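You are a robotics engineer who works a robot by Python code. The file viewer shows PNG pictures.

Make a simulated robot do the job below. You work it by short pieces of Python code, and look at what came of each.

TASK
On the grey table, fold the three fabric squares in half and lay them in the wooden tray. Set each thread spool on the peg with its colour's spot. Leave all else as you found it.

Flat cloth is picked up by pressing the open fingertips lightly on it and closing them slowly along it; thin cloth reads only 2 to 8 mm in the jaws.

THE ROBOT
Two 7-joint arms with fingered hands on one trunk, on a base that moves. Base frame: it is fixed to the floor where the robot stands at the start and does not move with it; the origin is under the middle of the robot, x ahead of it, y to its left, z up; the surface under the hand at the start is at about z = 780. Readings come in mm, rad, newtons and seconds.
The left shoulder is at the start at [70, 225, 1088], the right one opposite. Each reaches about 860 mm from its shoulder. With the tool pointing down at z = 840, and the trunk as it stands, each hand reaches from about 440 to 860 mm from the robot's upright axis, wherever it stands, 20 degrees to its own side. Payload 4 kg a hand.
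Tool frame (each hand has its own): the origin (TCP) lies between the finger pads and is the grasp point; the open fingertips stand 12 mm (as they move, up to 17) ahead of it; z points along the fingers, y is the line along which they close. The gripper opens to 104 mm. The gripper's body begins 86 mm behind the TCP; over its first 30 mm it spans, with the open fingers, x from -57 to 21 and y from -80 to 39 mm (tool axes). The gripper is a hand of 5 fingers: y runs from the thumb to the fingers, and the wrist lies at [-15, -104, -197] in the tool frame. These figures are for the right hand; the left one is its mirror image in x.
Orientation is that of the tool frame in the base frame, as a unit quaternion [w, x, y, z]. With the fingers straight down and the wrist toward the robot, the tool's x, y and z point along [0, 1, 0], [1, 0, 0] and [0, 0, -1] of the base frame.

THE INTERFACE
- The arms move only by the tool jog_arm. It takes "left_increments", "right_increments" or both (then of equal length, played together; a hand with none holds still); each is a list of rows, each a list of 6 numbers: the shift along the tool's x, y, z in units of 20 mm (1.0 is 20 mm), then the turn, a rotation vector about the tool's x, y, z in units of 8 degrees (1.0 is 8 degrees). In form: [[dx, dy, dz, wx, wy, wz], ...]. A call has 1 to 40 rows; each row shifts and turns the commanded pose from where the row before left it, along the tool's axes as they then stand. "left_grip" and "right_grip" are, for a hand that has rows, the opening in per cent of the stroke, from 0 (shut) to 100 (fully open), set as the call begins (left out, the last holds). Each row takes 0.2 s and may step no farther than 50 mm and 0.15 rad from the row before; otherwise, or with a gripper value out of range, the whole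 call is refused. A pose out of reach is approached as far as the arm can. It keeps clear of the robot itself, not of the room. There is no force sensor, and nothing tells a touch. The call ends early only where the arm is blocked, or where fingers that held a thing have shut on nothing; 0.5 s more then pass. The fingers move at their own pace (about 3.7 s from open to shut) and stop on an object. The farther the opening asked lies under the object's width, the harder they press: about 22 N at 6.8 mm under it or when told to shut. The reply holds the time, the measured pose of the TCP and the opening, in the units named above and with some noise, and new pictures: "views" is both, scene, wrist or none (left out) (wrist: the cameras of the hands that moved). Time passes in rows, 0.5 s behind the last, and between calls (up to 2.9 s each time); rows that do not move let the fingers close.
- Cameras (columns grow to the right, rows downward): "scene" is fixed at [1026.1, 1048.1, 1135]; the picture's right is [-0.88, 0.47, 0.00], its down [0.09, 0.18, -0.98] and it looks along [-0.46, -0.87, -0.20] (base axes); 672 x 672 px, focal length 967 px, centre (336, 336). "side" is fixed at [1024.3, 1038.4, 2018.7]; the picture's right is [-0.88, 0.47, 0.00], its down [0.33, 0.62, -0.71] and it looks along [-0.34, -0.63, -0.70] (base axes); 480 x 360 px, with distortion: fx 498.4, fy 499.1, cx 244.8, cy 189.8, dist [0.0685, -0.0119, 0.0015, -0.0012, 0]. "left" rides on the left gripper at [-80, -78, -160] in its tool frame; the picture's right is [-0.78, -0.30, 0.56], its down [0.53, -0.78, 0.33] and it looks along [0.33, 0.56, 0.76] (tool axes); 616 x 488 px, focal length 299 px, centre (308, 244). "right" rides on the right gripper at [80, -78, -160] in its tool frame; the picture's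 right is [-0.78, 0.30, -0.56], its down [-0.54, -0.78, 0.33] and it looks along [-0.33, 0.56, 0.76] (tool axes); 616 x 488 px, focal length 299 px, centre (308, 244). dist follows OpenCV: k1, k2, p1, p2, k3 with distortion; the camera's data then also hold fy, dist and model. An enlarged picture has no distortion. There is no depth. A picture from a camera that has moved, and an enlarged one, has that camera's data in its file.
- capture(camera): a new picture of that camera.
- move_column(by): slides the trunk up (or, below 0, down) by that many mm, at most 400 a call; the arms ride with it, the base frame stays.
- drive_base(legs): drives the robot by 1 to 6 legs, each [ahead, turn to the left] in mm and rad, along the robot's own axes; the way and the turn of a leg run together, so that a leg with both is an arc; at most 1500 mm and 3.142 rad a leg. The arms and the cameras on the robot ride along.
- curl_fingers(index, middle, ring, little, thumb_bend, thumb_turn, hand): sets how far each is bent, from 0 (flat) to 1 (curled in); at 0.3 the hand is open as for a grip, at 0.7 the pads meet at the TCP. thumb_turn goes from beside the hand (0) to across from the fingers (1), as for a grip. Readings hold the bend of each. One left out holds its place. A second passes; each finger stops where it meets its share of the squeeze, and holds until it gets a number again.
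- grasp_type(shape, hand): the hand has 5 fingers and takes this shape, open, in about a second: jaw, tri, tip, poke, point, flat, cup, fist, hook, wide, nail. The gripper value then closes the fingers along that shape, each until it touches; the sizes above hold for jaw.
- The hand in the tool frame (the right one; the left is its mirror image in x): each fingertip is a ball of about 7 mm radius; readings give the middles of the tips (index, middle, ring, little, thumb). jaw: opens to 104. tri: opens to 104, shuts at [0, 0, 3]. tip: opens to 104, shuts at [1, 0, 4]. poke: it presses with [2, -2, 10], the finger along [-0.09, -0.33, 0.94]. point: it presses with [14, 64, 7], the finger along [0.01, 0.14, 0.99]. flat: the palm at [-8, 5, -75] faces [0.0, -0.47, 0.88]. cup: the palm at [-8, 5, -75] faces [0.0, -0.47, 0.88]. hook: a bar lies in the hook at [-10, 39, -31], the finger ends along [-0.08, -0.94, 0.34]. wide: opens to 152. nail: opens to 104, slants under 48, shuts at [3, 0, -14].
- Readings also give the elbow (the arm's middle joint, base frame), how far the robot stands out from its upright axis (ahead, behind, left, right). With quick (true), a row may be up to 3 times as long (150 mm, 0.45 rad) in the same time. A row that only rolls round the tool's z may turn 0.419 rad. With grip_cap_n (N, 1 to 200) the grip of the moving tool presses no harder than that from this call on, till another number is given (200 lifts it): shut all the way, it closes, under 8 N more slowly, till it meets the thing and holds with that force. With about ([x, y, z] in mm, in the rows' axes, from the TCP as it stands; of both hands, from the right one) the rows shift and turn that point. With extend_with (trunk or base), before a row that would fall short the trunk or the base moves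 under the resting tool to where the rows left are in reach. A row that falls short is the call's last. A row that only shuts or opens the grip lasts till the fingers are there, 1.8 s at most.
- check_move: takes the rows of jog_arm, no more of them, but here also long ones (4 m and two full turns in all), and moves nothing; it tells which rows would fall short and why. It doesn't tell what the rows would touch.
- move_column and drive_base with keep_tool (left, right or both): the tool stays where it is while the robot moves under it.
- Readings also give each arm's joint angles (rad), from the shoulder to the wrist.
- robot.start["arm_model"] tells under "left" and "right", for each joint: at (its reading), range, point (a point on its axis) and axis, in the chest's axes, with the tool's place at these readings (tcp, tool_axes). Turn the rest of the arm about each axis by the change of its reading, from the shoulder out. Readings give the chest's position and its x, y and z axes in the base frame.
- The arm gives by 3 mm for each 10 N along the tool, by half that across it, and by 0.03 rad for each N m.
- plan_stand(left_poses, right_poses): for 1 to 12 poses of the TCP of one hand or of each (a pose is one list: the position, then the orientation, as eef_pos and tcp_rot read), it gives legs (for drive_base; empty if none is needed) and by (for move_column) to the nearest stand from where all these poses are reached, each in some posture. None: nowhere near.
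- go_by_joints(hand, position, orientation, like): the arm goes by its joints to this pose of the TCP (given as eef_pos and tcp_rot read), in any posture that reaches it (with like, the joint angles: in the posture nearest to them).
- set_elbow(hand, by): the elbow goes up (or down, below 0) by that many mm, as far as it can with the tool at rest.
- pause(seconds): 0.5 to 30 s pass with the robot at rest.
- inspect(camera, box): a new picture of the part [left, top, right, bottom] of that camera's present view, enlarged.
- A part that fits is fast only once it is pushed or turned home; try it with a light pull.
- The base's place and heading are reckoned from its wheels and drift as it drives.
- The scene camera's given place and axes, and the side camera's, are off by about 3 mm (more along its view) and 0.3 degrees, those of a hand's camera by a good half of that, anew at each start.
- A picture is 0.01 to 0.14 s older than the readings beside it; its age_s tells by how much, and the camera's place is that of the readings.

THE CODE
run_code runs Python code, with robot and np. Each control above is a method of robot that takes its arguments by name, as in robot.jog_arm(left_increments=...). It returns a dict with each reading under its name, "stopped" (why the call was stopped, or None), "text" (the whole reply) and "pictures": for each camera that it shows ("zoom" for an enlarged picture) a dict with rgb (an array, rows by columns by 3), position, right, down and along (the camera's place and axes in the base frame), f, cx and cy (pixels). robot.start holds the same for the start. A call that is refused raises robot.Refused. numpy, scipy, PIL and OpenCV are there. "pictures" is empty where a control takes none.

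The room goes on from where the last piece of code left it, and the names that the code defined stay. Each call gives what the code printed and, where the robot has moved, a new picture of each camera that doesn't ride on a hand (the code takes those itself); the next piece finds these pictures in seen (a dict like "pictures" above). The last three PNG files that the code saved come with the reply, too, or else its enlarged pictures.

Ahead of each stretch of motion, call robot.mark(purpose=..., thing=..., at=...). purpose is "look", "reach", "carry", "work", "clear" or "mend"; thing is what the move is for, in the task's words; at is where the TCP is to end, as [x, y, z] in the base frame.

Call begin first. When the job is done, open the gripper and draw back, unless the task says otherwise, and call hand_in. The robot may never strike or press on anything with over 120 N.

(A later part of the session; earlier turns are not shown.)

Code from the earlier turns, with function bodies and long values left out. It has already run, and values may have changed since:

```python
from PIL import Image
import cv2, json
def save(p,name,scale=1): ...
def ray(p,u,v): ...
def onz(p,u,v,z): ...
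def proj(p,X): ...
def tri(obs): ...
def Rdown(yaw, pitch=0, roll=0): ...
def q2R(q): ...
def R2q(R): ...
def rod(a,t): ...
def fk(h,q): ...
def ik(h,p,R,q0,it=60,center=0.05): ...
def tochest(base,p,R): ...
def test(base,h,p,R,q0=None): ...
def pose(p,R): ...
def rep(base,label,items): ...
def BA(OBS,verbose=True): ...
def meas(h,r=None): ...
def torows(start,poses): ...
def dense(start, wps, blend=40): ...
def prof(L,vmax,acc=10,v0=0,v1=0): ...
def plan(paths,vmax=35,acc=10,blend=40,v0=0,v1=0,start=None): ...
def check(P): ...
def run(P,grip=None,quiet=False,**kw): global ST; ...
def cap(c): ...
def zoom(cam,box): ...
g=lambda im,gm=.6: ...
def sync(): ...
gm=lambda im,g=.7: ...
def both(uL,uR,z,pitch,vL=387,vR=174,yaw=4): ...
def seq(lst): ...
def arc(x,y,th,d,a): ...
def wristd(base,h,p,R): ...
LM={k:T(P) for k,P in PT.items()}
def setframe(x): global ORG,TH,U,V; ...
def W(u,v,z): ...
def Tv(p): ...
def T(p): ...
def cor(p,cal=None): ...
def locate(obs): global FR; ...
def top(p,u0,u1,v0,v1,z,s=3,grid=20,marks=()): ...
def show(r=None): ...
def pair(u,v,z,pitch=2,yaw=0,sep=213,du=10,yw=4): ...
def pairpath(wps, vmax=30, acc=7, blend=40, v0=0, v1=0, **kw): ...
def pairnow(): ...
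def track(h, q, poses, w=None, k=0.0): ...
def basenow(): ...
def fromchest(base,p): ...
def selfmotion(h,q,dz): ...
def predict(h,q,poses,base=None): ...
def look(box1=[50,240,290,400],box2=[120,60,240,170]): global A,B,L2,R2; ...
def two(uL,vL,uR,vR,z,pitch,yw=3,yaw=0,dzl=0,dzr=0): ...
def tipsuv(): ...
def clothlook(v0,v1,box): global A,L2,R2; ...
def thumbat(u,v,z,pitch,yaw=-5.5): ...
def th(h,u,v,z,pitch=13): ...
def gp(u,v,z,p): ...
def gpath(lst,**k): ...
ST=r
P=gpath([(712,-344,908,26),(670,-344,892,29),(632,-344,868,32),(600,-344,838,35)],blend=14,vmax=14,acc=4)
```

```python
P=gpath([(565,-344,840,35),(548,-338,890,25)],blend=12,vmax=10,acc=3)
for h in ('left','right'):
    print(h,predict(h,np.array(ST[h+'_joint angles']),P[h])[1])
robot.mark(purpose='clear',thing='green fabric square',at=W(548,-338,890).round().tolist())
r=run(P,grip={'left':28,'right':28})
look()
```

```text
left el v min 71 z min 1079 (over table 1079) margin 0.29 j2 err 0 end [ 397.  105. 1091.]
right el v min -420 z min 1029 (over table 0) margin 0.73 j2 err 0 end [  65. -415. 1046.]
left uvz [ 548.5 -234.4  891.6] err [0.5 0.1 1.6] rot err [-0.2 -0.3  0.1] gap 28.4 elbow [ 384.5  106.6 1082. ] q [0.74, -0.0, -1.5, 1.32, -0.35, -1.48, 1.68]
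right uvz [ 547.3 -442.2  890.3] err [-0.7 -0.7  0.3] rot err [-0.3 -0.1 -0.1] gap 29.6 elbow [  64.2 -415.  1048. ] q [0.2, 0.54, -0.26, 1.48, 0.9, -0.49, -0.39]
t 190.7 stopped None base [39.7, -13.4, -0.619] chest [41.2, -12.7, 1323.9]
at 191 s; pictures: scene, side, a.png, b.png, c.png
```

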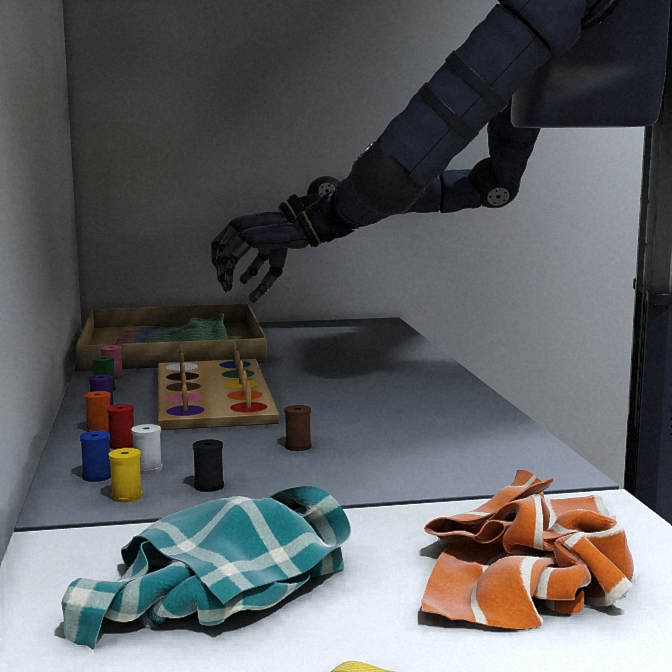

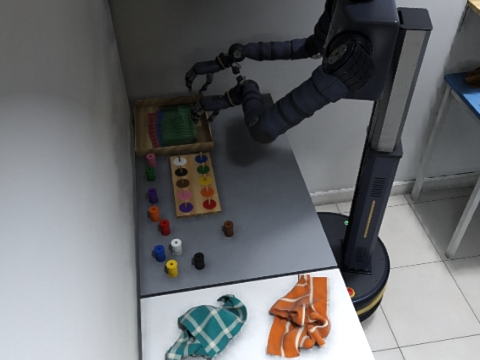

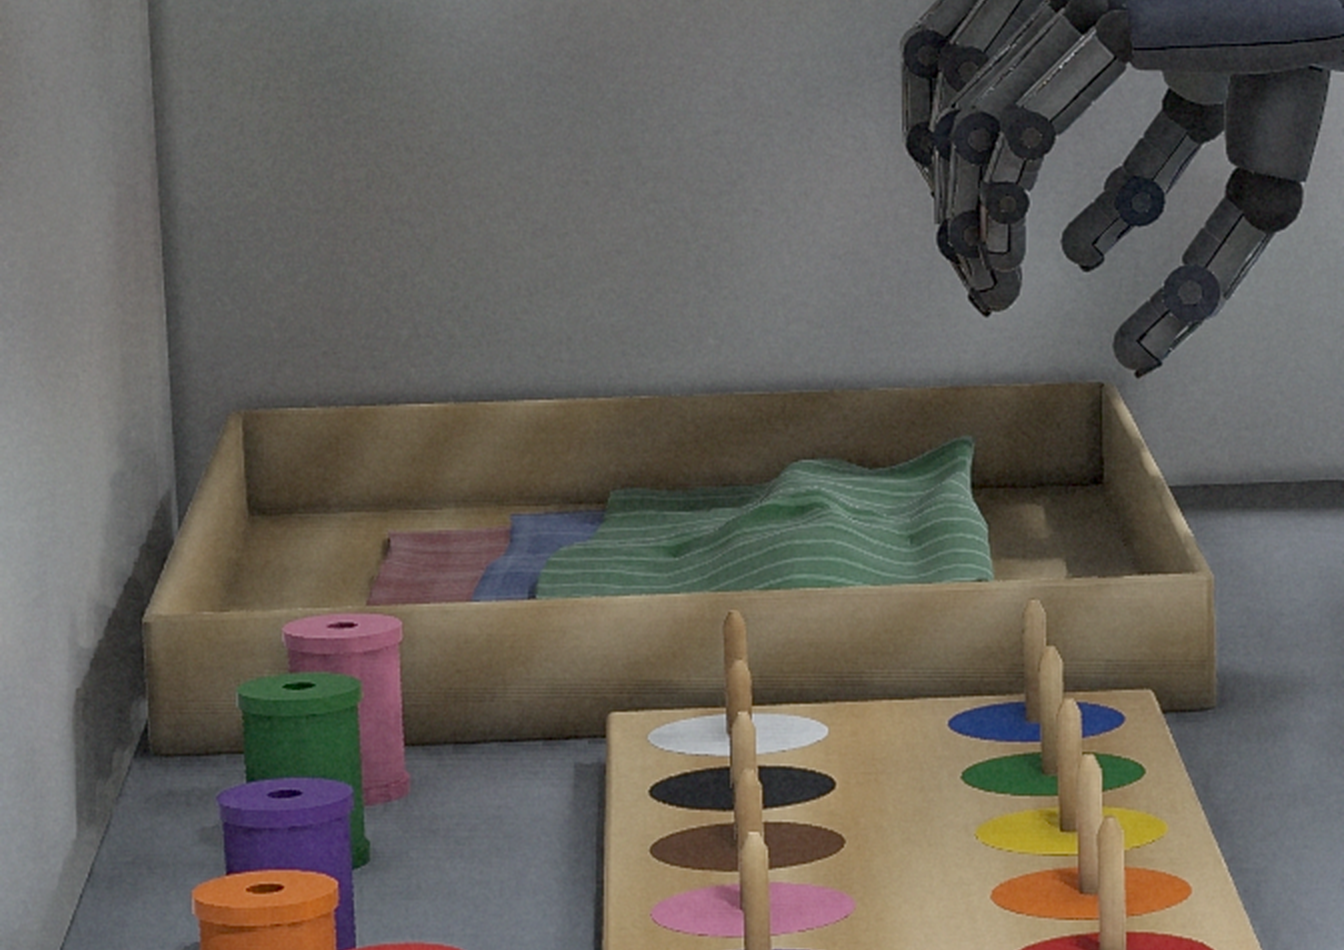

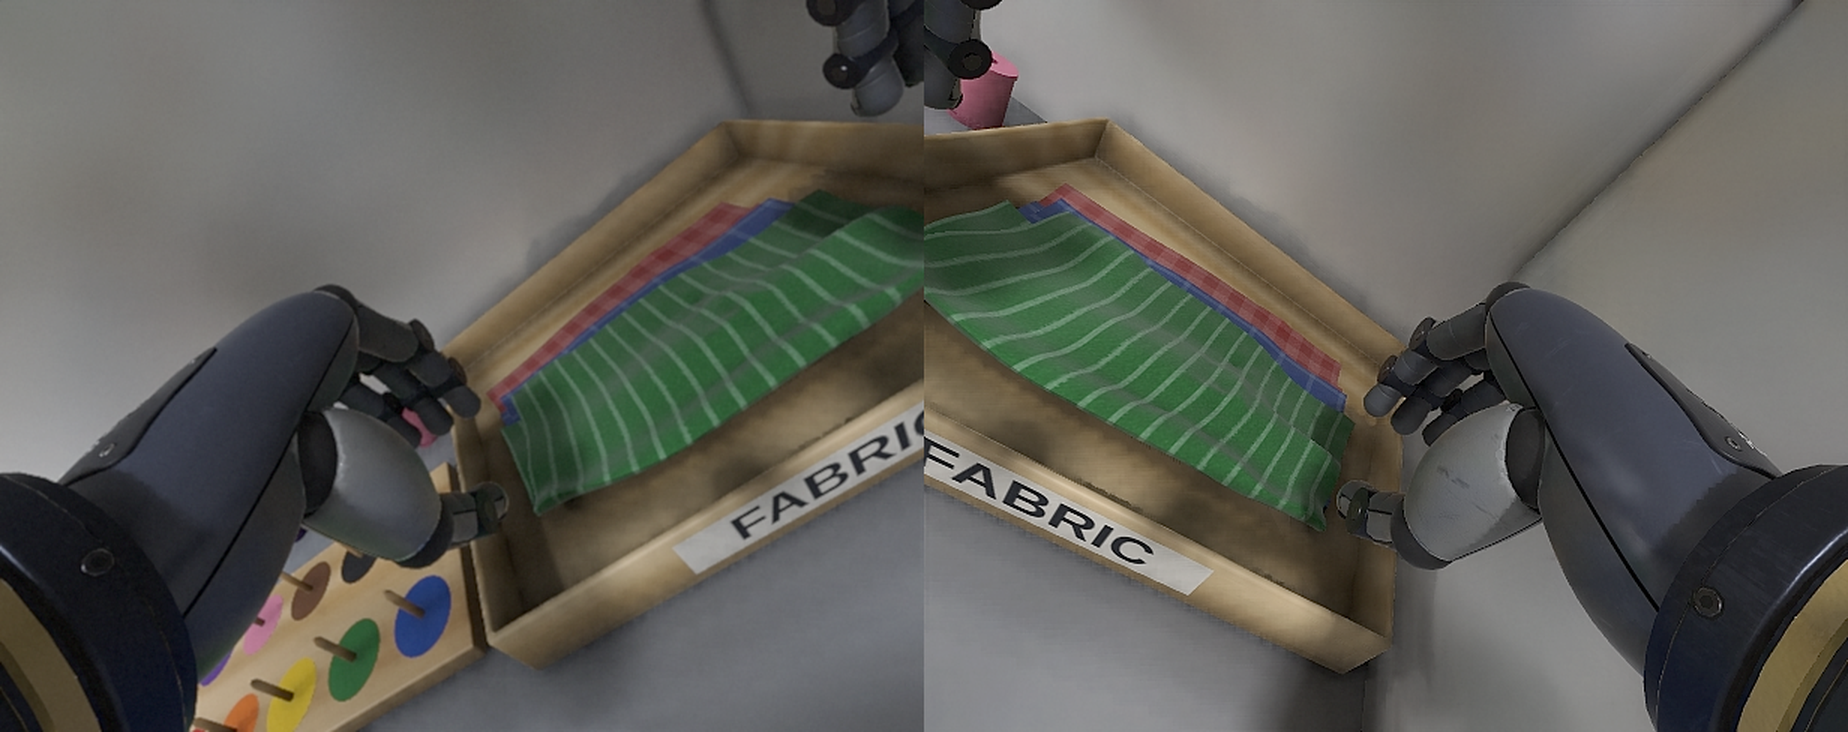

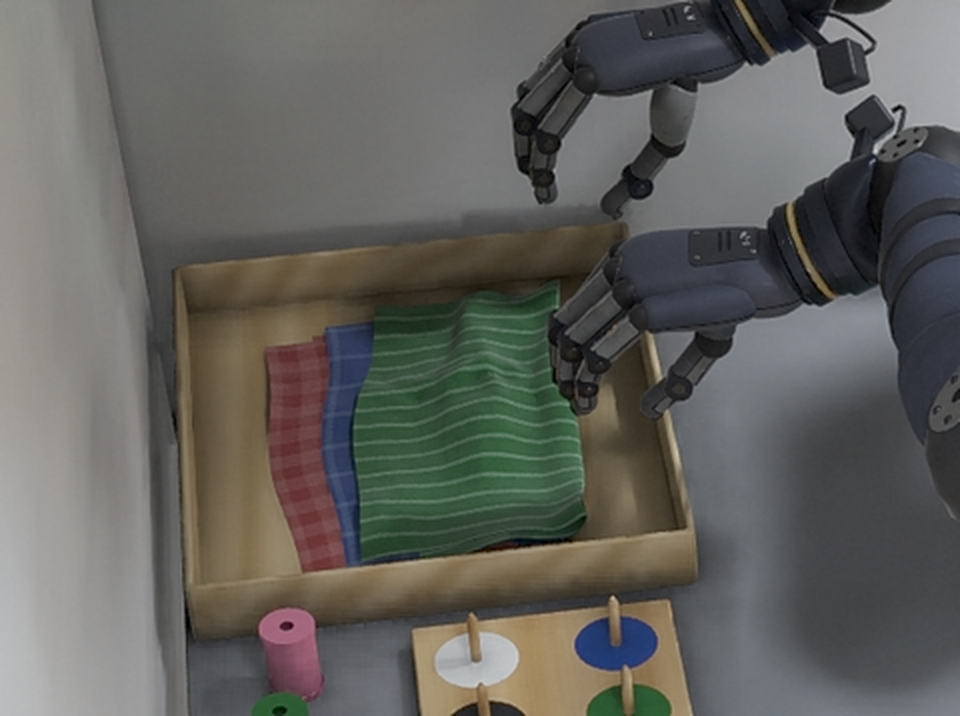

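```python
a=zoom('left',[300,80,616,360]);b=zoom('right',[0,100,320,380])
Image.fromarray(np.hstack([gm(a['rgb']),gm(b['rgb'])])).resize((1848,int(1848*a['rgb'].shape[0]/(a['rgb'].shape[1]+b['rgb'].shape[1]))),Image.LANCZOS).save('a.png') if a['rgb'].shape[0]==b['rgb'].shape[0] else (Image.fromarray(gm(a['rgb'])).resize((1232,1092)).save('a.png'),Image.fromarray(gm(b['rgb'])).resize((1232,1078)).save('b.png'))
c=zoom('scene',[110,295,245,355]);Image.fromarray(gm(c['rgb'])).resize((1344,int(1344*c['rgb'].shape[0]/c['rgb'].shape[1])),Image.LANCZOS).save('c.png')
print(a['rgb'].shape,b['rgb'].shape,c['rgb'].shape)
```

```text
(488, 616, 3) (488, 616, 3) (672, 672, 3)
at 191 s; pictures: a.png, c.png
```

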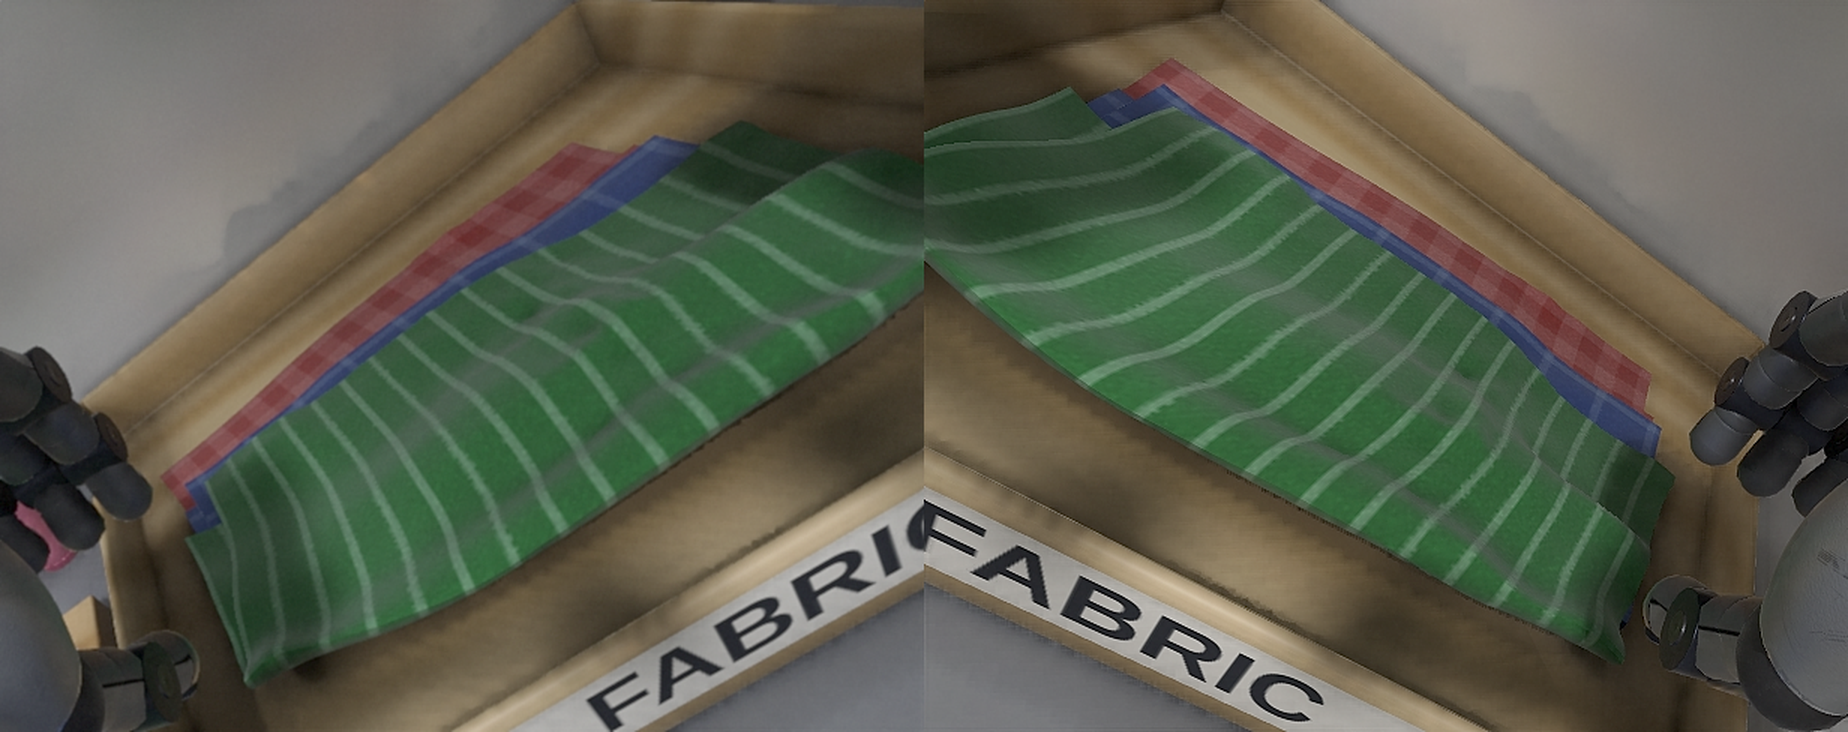

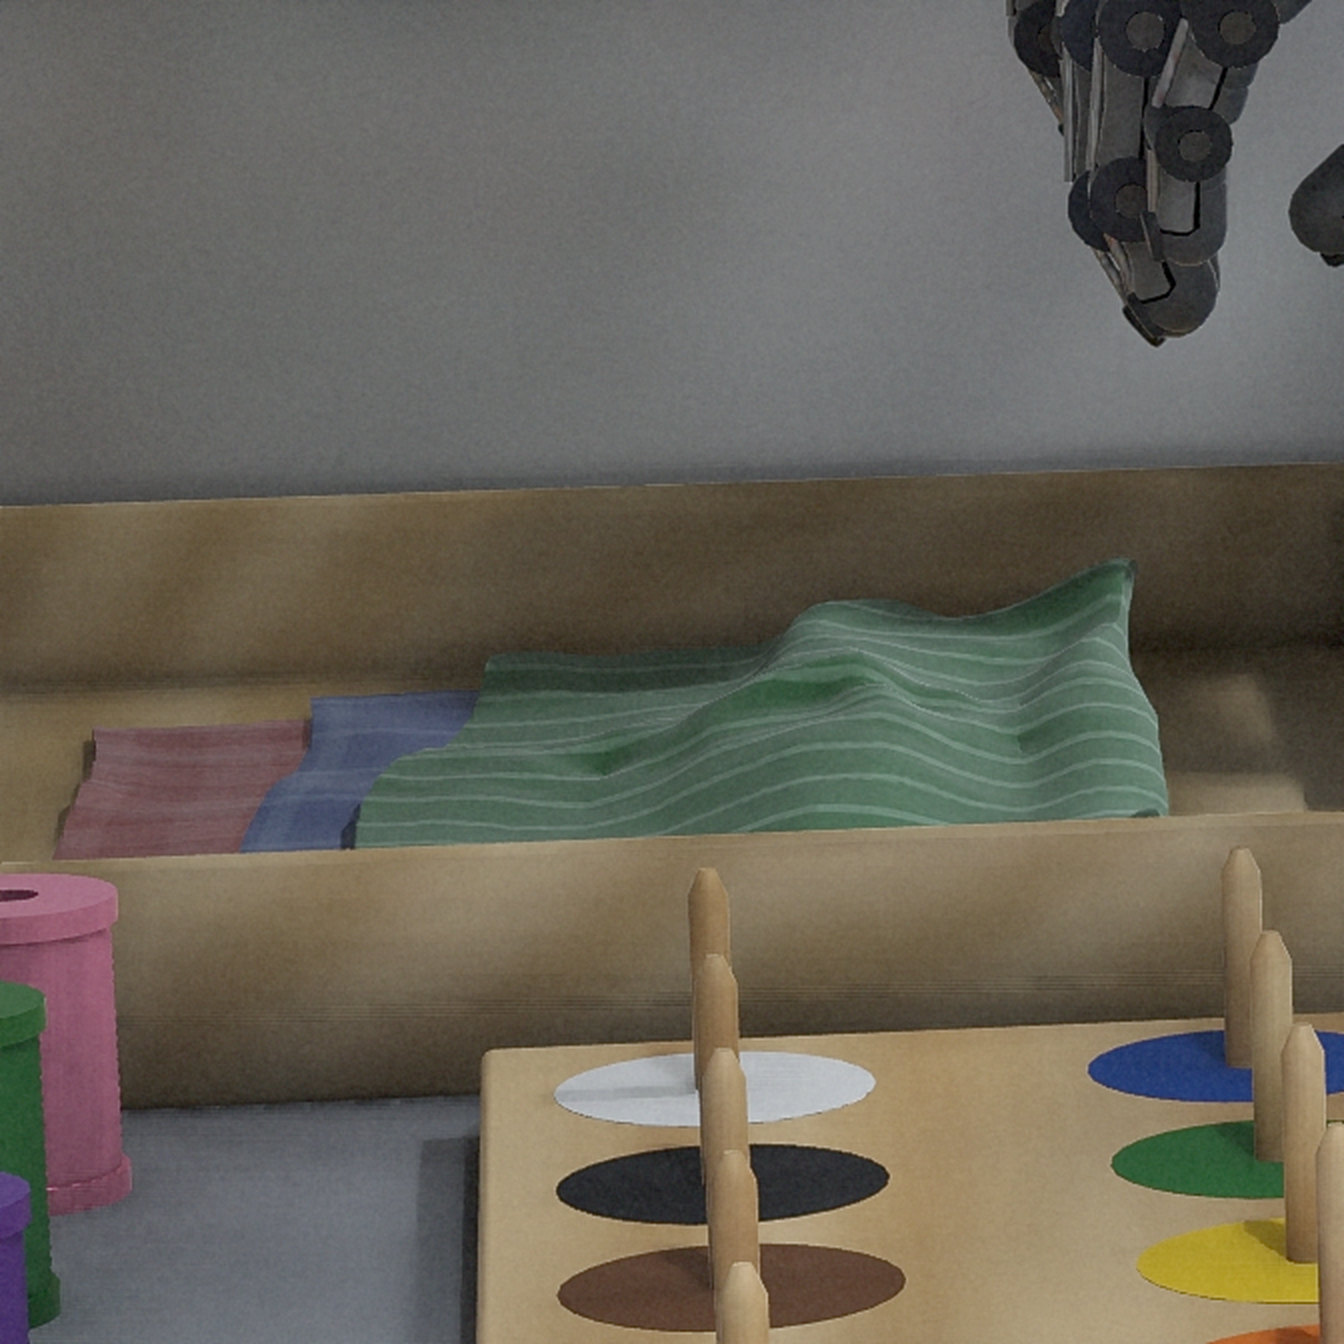

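```python
b=zoom('right',[215,235,315,365]);Image.fromarray(gm(b['rgb'])).resize((1232,976),Image.LANCZOS).save('a.png')
c=zoom('side',[155,95,205,145]);Image.fromarray(gm(c['rgb'])).resize((1200,900),Image.LANCZOS).save('b.png')
b2=zoom('right',[0,100,320,380]);a2=zoom('left',[300,80,616,360])
Image.fromarray(np.vstack([gm(top(a2,540,760,-490,-200,800,4)),gm(top(b2,540,760,-490,-200,800,4))])).save('c.png')
```

```text
at 191 s; pictures: a.png, b.png, c.png
```

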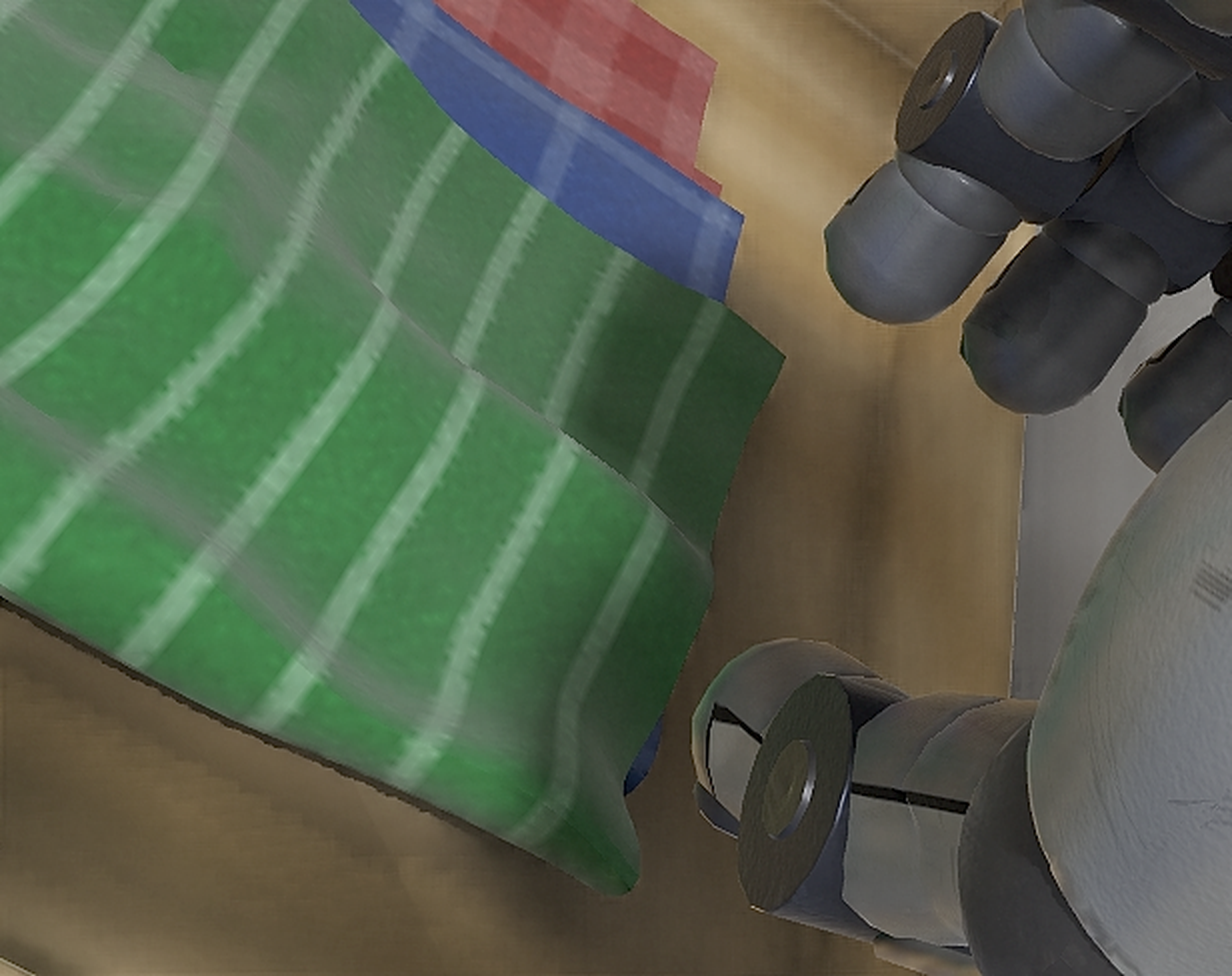

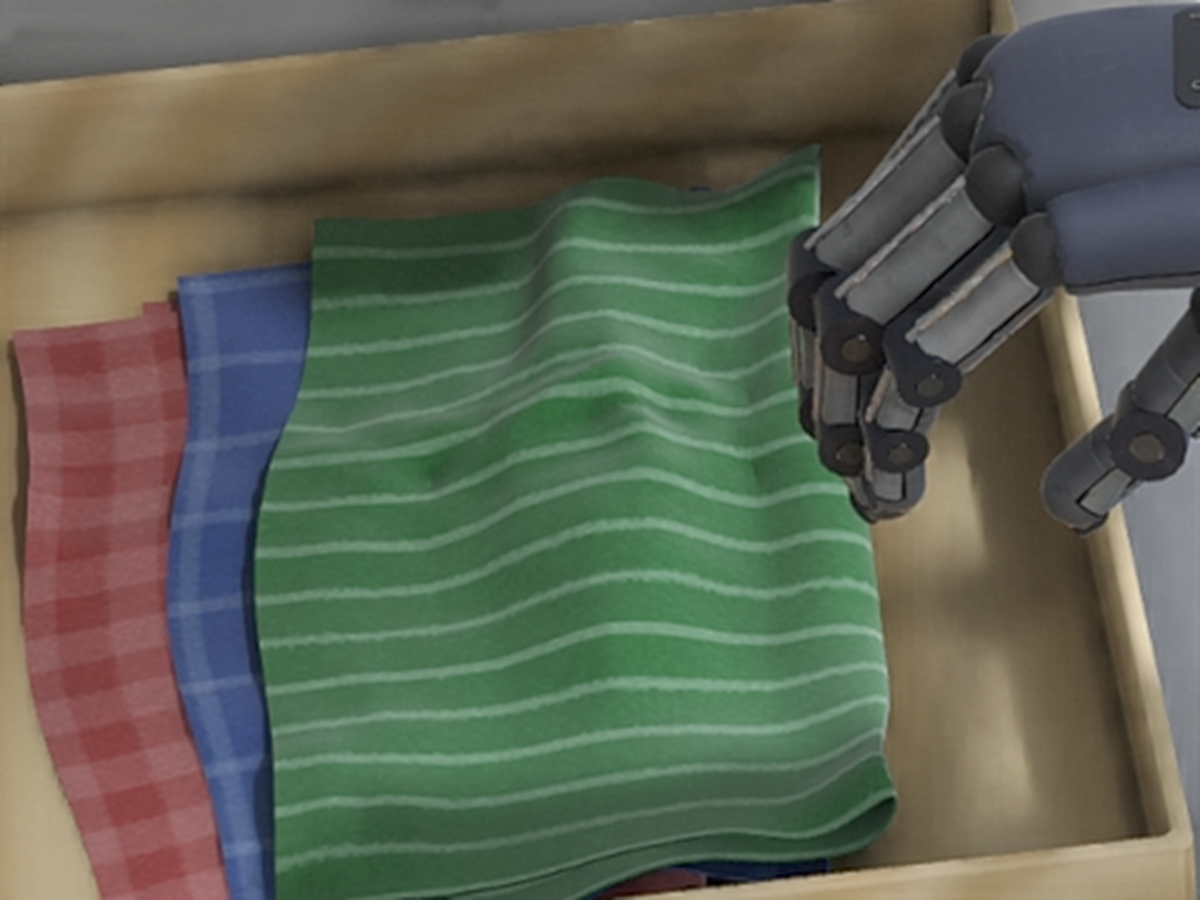

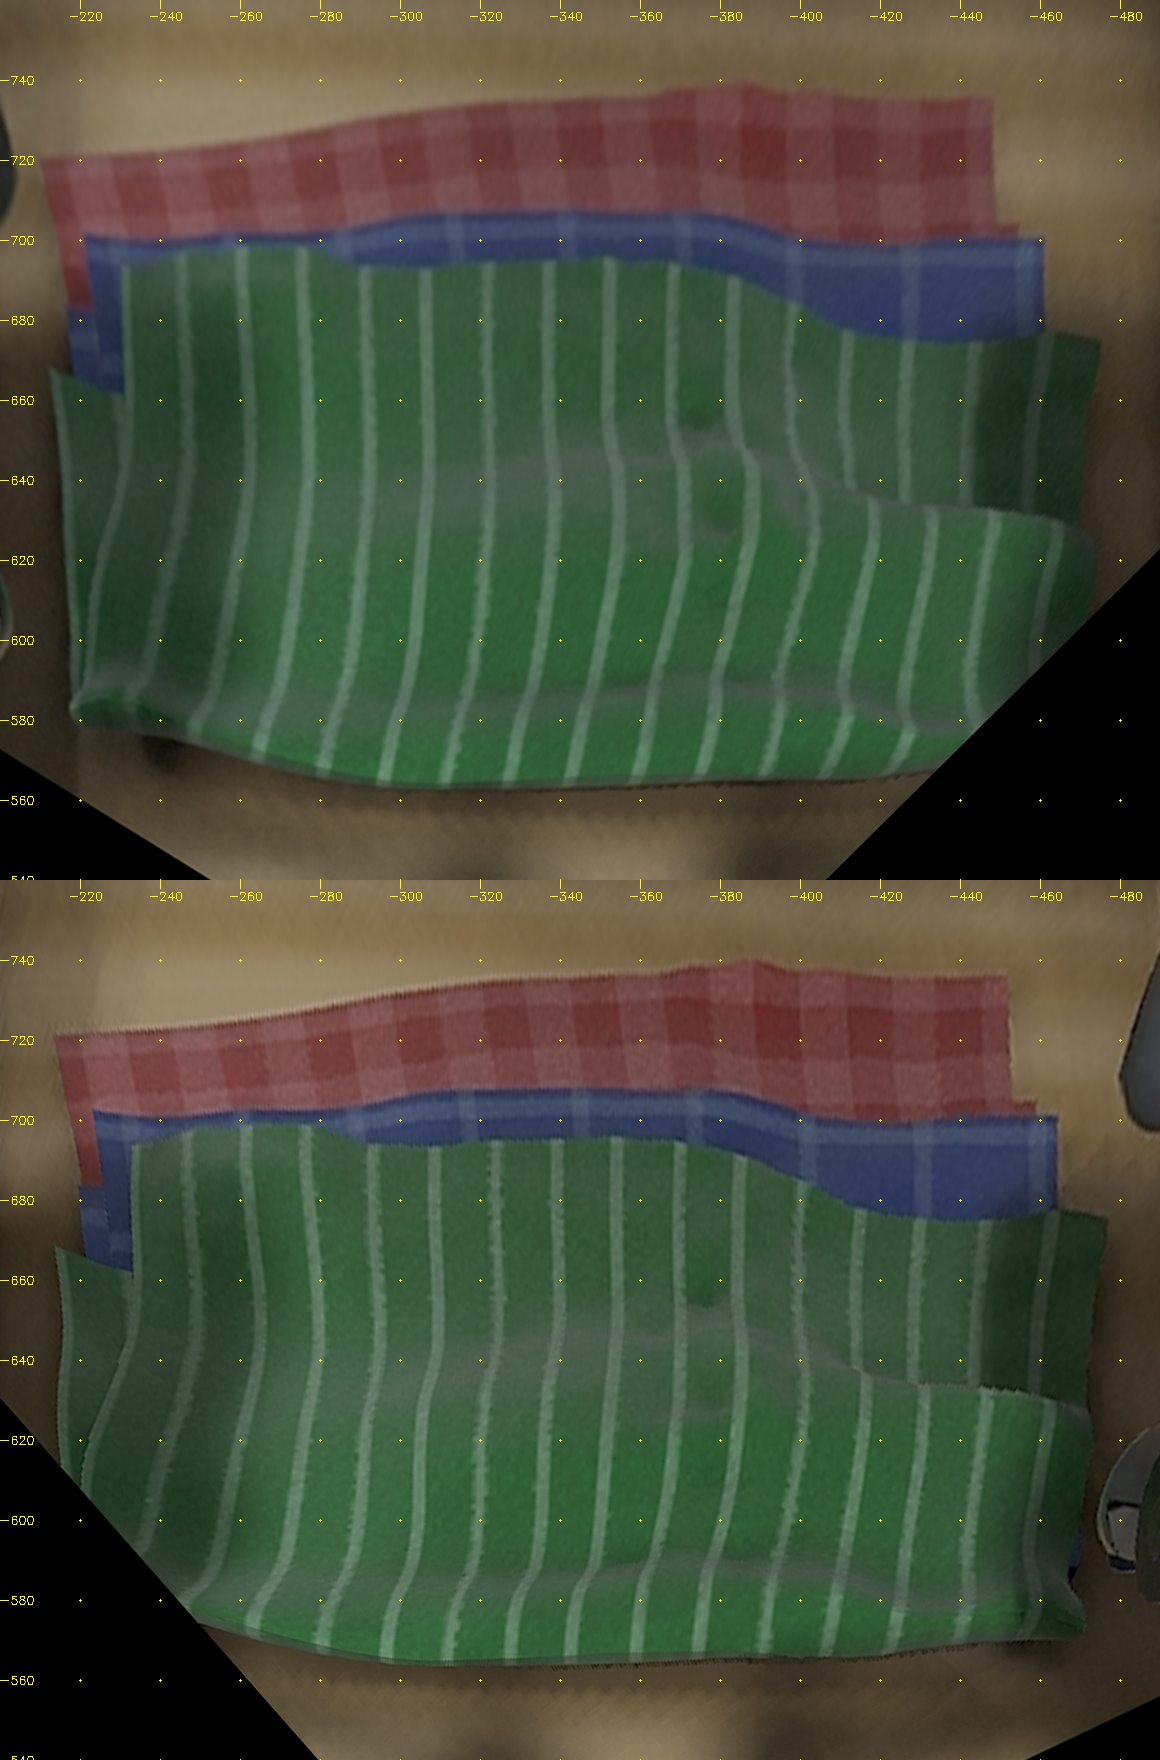

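```python
def toolview(p,h,x0,y0,y1,z0,z1,s=5,r=None):
    P0,R0=meas(h,r);p=cor(p)
    zz,yy=np.meshgrid(z0+(np.arange(int((z1-z0)*s))+.5)/s,y1-(np.arange(int((y1-y0)*s))+.5)/s,indexing='ij')
    X=P0+x0*R0[:,0]+yy[...,None]*R0[:,1]+zz[...,None]*R0[:,2]
    px=(proj(p,X)-.5).astype(np.float32)
    im=gm(cv2.remap(np.ascontiguousarray(p['rgb']),px[...,0],px[...,1],cv2.INTER_CUBIC)).copy()
    for z in range(int(np.ceil(z0/10))*10,int(z1),10):
        for y in range(int(np.ceil(y0/10))*10,int(y1),10): cv2.circle(im,(int((y1-y)*s),int((z-z0)*s)),1,(255,255,0),-1)
        cv2.putText(im,str(z),(2,int((z-z0)*s)+4),0,.4,(255,255,0),1)
    for y in range(int(np.ceil(y0/10))*10,int(y1),10): cv2.putText(im,str(y),(int((y1-y)*s)-8,12),0,.4,(255,255,0),1)
    return im
c=zoom('scene',[195,195,320,320])
Image.fromarray(toolview(c,'left',11,-80,90,-130,30,7)).save('a.png')
print({k:v for k,v in ST.items() if 'tip' in k or 'bend' in k or 'finger' in k})
print(ST['text'])
print(T(cor(c)['position']))
c2=zoom('scene',[0,330,260,590]);Image.fromarray(gm(c2['rgb'])).resize((1344,1344),Image.LANCZOS).save('b.png')
print(LM)
```

```text
{'left_finger_gap': 28.4, 'left_bend': [0.59, 0.59, 0.59, 0.59, 0.6, 1.0], 'left_fingertips': [[-6.2, 22.2, 4.7], [10.0, 22.2, 4.1], [26.7, 22.2, 1.2], [41.6, 24.1, -11.5], [-0.2, -22.3, 2.9]], 'right_finger_gap': 29.6, 'right_bend': [0.59, 0.59, 0.59, 0.59, 0.58, 1.0], 'right_fingertips': [[5.8, 22.2, 3.6], [-11.1, 21.4, 3.5], [-26.7, 22.0, -0.4], [-43.0, 23.6, -12.1], [0.1, -23.2, 3.4]]}
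time: 190.7
left_eef_pos: [450.3, -391.9, 891.6]
left_tcp_rot: [0.185, 0.822, 0.526, 0.118]
left_finger_gap: 28.4
left_shape: jaw
left_bend: [0.59, 0.59, 0.59, 0.59, 0.6, 1.0]
left_fingertips: [[-6.2, 22.2, 4.7], [10.0, 22.2, 4.1], [26.7, 22.2, 1.2], [41.6, 24.1, -11.5], [-0.2, -22.3, 2.9]]
left_joint angles: [0.745, -0.003, -1.503, 1.316, -0.346, -1.477, 1.676]
left_elbow: [399.0, -17.0, 1082.0]
right_eef_pos: [385.4, -589.3, 890.3]
right_tcp_rot: [0.174, 0.774, 0.595, 0.131]
right_finger_gap: 29.6
right_shape: jaw
right_bend: [0.59, 0.59, 0.59, 0.59, 0.58, 1.0]
right_fingertips: [[5.8, 22.2, 3.6], [-11.1, 21.4, 3.5], [-26.7, 22.0, -0.4], [-43.0, 23.6, -12.1], [0.1, -23.2, 3.4]]
right_joint angles: [0.199, 0.543, -0.265, 1.477, 0.904, -0.494, -0.386]
right_elbow: [-66.0, -415.0, 1048.0]
left joints allow a turn about the tool's z of: [1.745, -0.524]
right joints allow a turn about the tool's z of: [0.873, -2.967]
trunk travel left (down, up): [-819.0, 121.0]
robot x, y, heading: [39.7, -13.4, -0.619]
stands out: [660.0, 270.0, 310.0, 460.0]
chest position: [41.2, -12.7, 1323.9]
chest axes: [[0.8158, -0.5783, -0.0001], [0.5783, 0.8158, 0.0002], [0.0, -0.0002, 1.0]]
[ 662.9 1309.8 1134.1]
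{'s_pink': array([ 750.8, -130.8,  827.3]), 's_green': array([758. , -60.4, 827.2]), 's_purple': array([754.7,  53.8, 827.3]), 's_orange': array([753.6, 139.4, 827.3]), 's_red': array([723.2, 204.8, 827.3]), 's_white': array([692.7, 292.8, 827.3]), 's_blue': array([745.3, 307.8, 827.2]), 's_yellow': array([712.3, 372.6, 827.2]), 's_black': array([630.1, 358.8, 827.2]), 's_brown': array([522.4, 247.4, 827.3]), 'p_white': array([ 648.4, -120.7,  795.5]), 'p_black': array([648.4, -61. , 795.5]), 'p_brown': array([648.4,  -1.4, 795.4]), 'p_pink': array([648.4,  58.6, 795.5]), 'p_purple': array([648.1, 118.5, 795.5]), 'p_blue': array([ 568.7, -120.8,  795.5]), 'p_green': array([568.6, -61. , 795.5]), 'p_yellow': array([568.6,  -1.4, 795.5]), 'p_orange': array([568.6,  58.4, 795.5]), 'p_red': array([568.5, 118.5, 795.5]), 't1': array([ 806.1, -179.9,  821.4]), 't2': array([ 513.9, -180.2,  821.8]), 't3': array([ 805. , -503.8,  821.7]), 'c_r0': array([493.8, 158.5, 785.7]), 'c_r1': array([239. , 157.4, 788.6]), 'c_r2': array([236.9, 409.7, 786.6]), 'c_r3': array([493.2, 410.3, 786.4]), 'c_g0': array([ 490.7, -146.9,  788.2]), 'c_g2': array([243.7, 117.7, 786.8]), 'c_b1': array([ 241.7, -435.6,  785.8]), 'c_b3': array([ 493.4, -186.6,  787.3])}
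at 191 s; pictures: a.png, b.png
```

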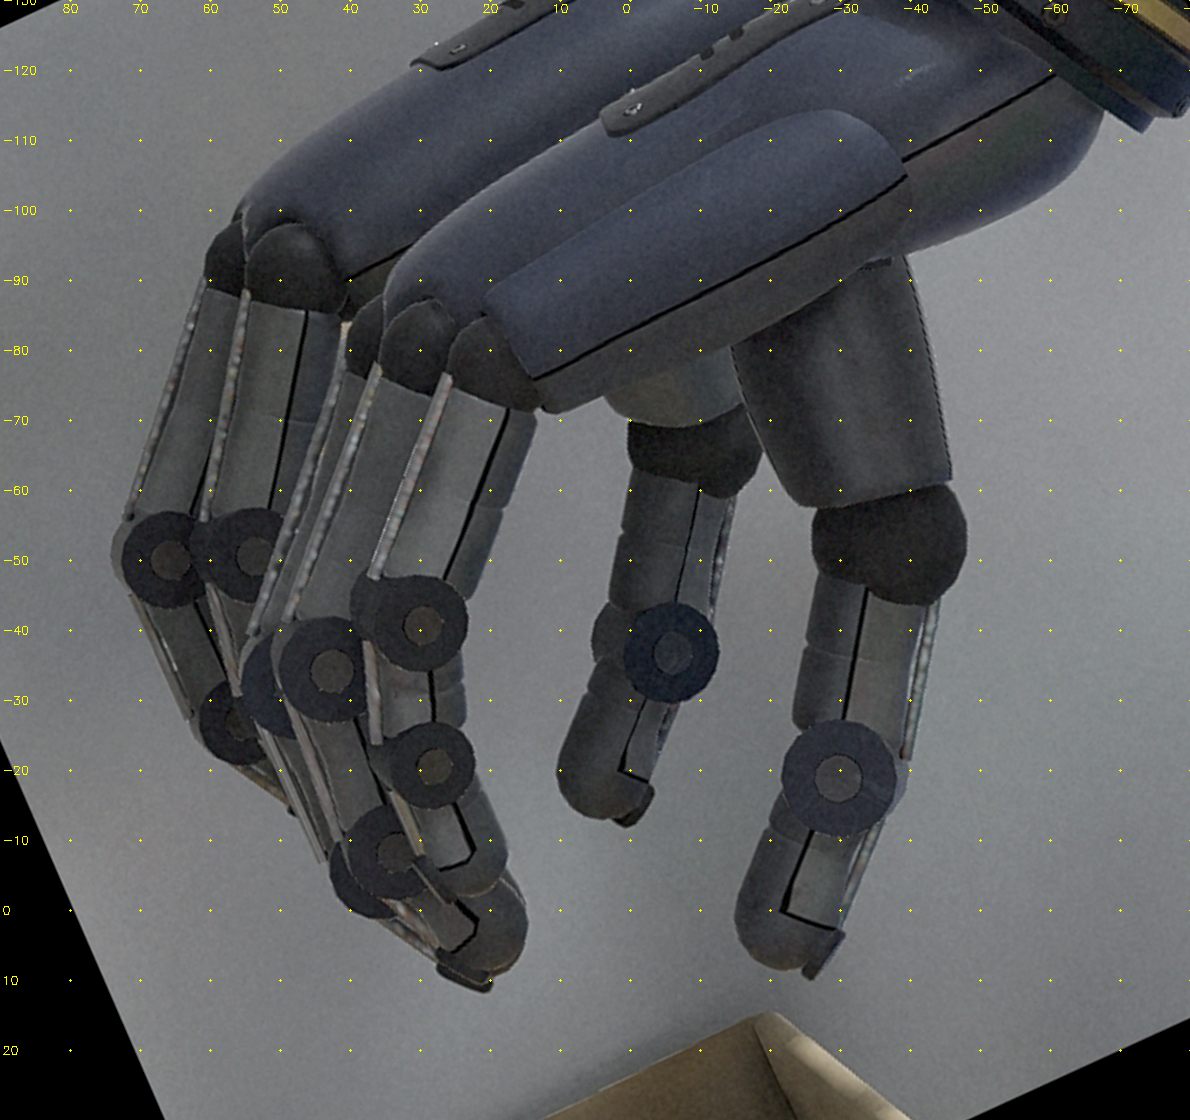

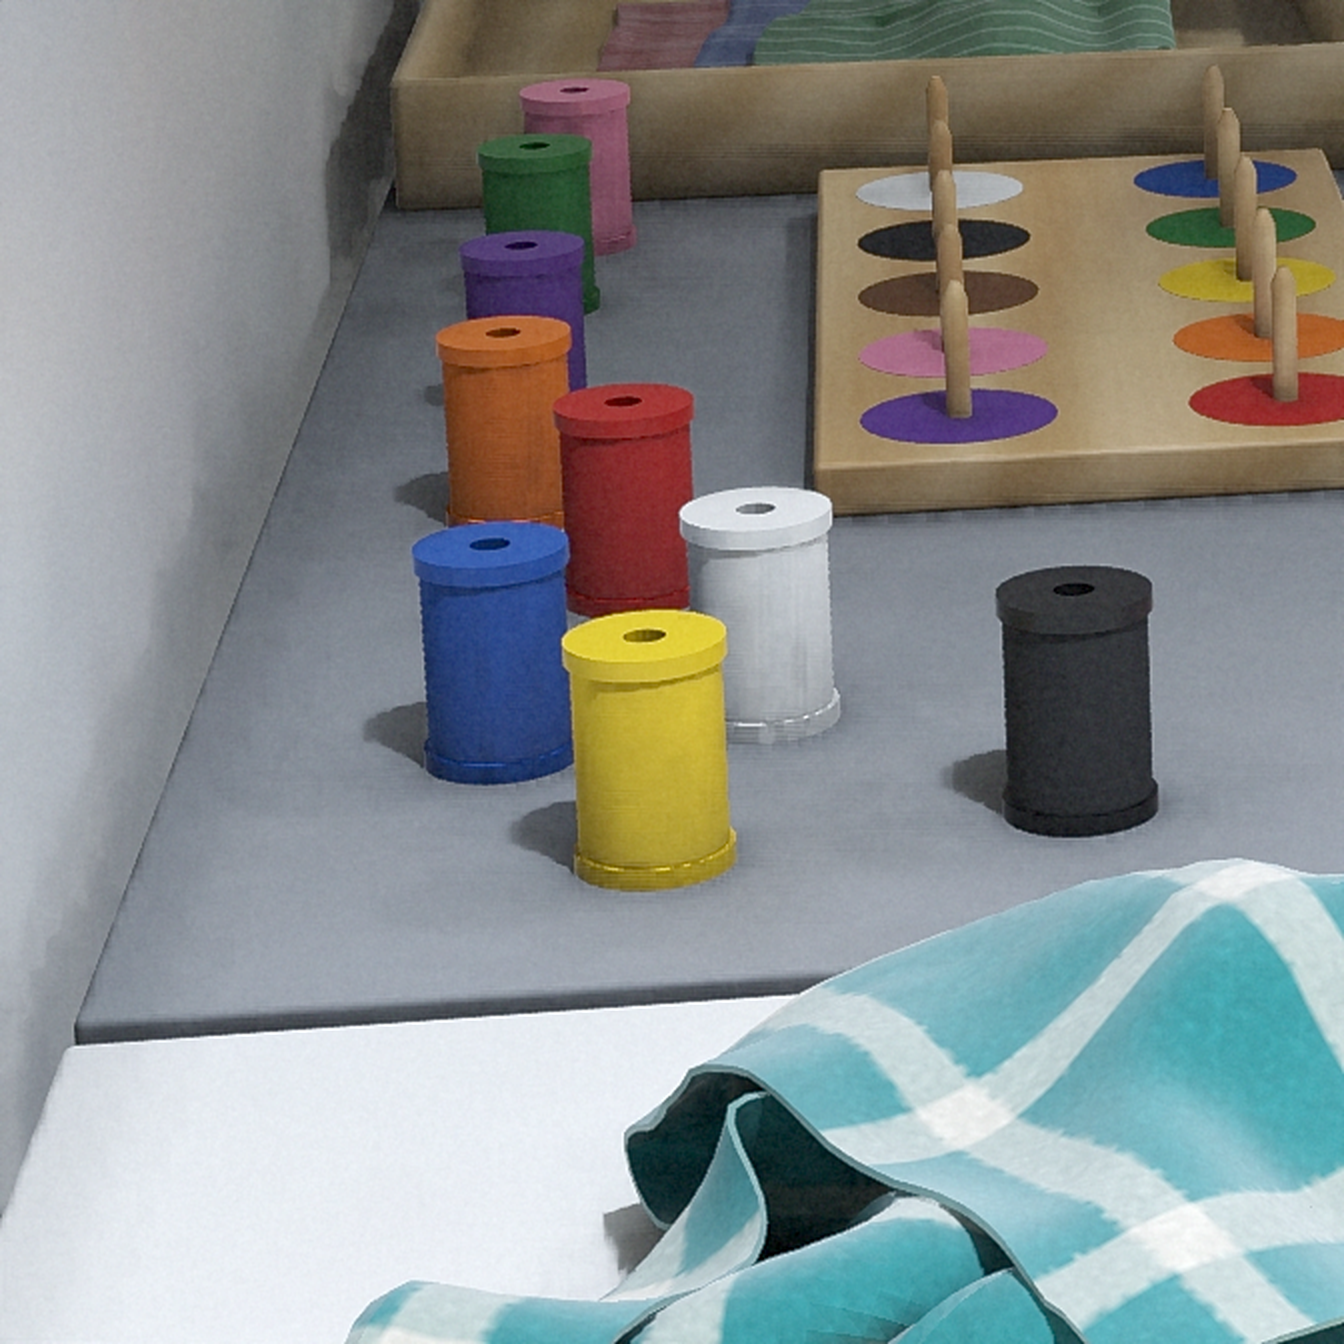

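```python
for px in [(78/2,1030/2),(385/2,195/2),(235/2,605/2)]:
    print(T(onz(cor(c2),*px,780)))
L2=cap('left');R2=cap('right');S=cap('scene')
Image.fromarray(np.hstack([gm(L2['rgb']),gm(R2['rgb'])])).resize((1848,732),Image.LANCZOS).save('b.png')
zl=zoom('left',[120,290,330,488]);Image.fromarray(gm(zl['rgb'])).resize((1232,976),Image.LANCZOS).save('a.png')
zc=zoom('scene',[20,0,200,340]);Image.fromarray(gm(zc['rgb'],.5)).resize((1344,1344),Image.LANCZOS).save('c.png')
```

```text
[811.  434.3 780. ]
[ 813.3 -211.4  780. ]
[811.7 189.6 780. ]
at 191 s; pictures: b.png, a.png, c.png
```

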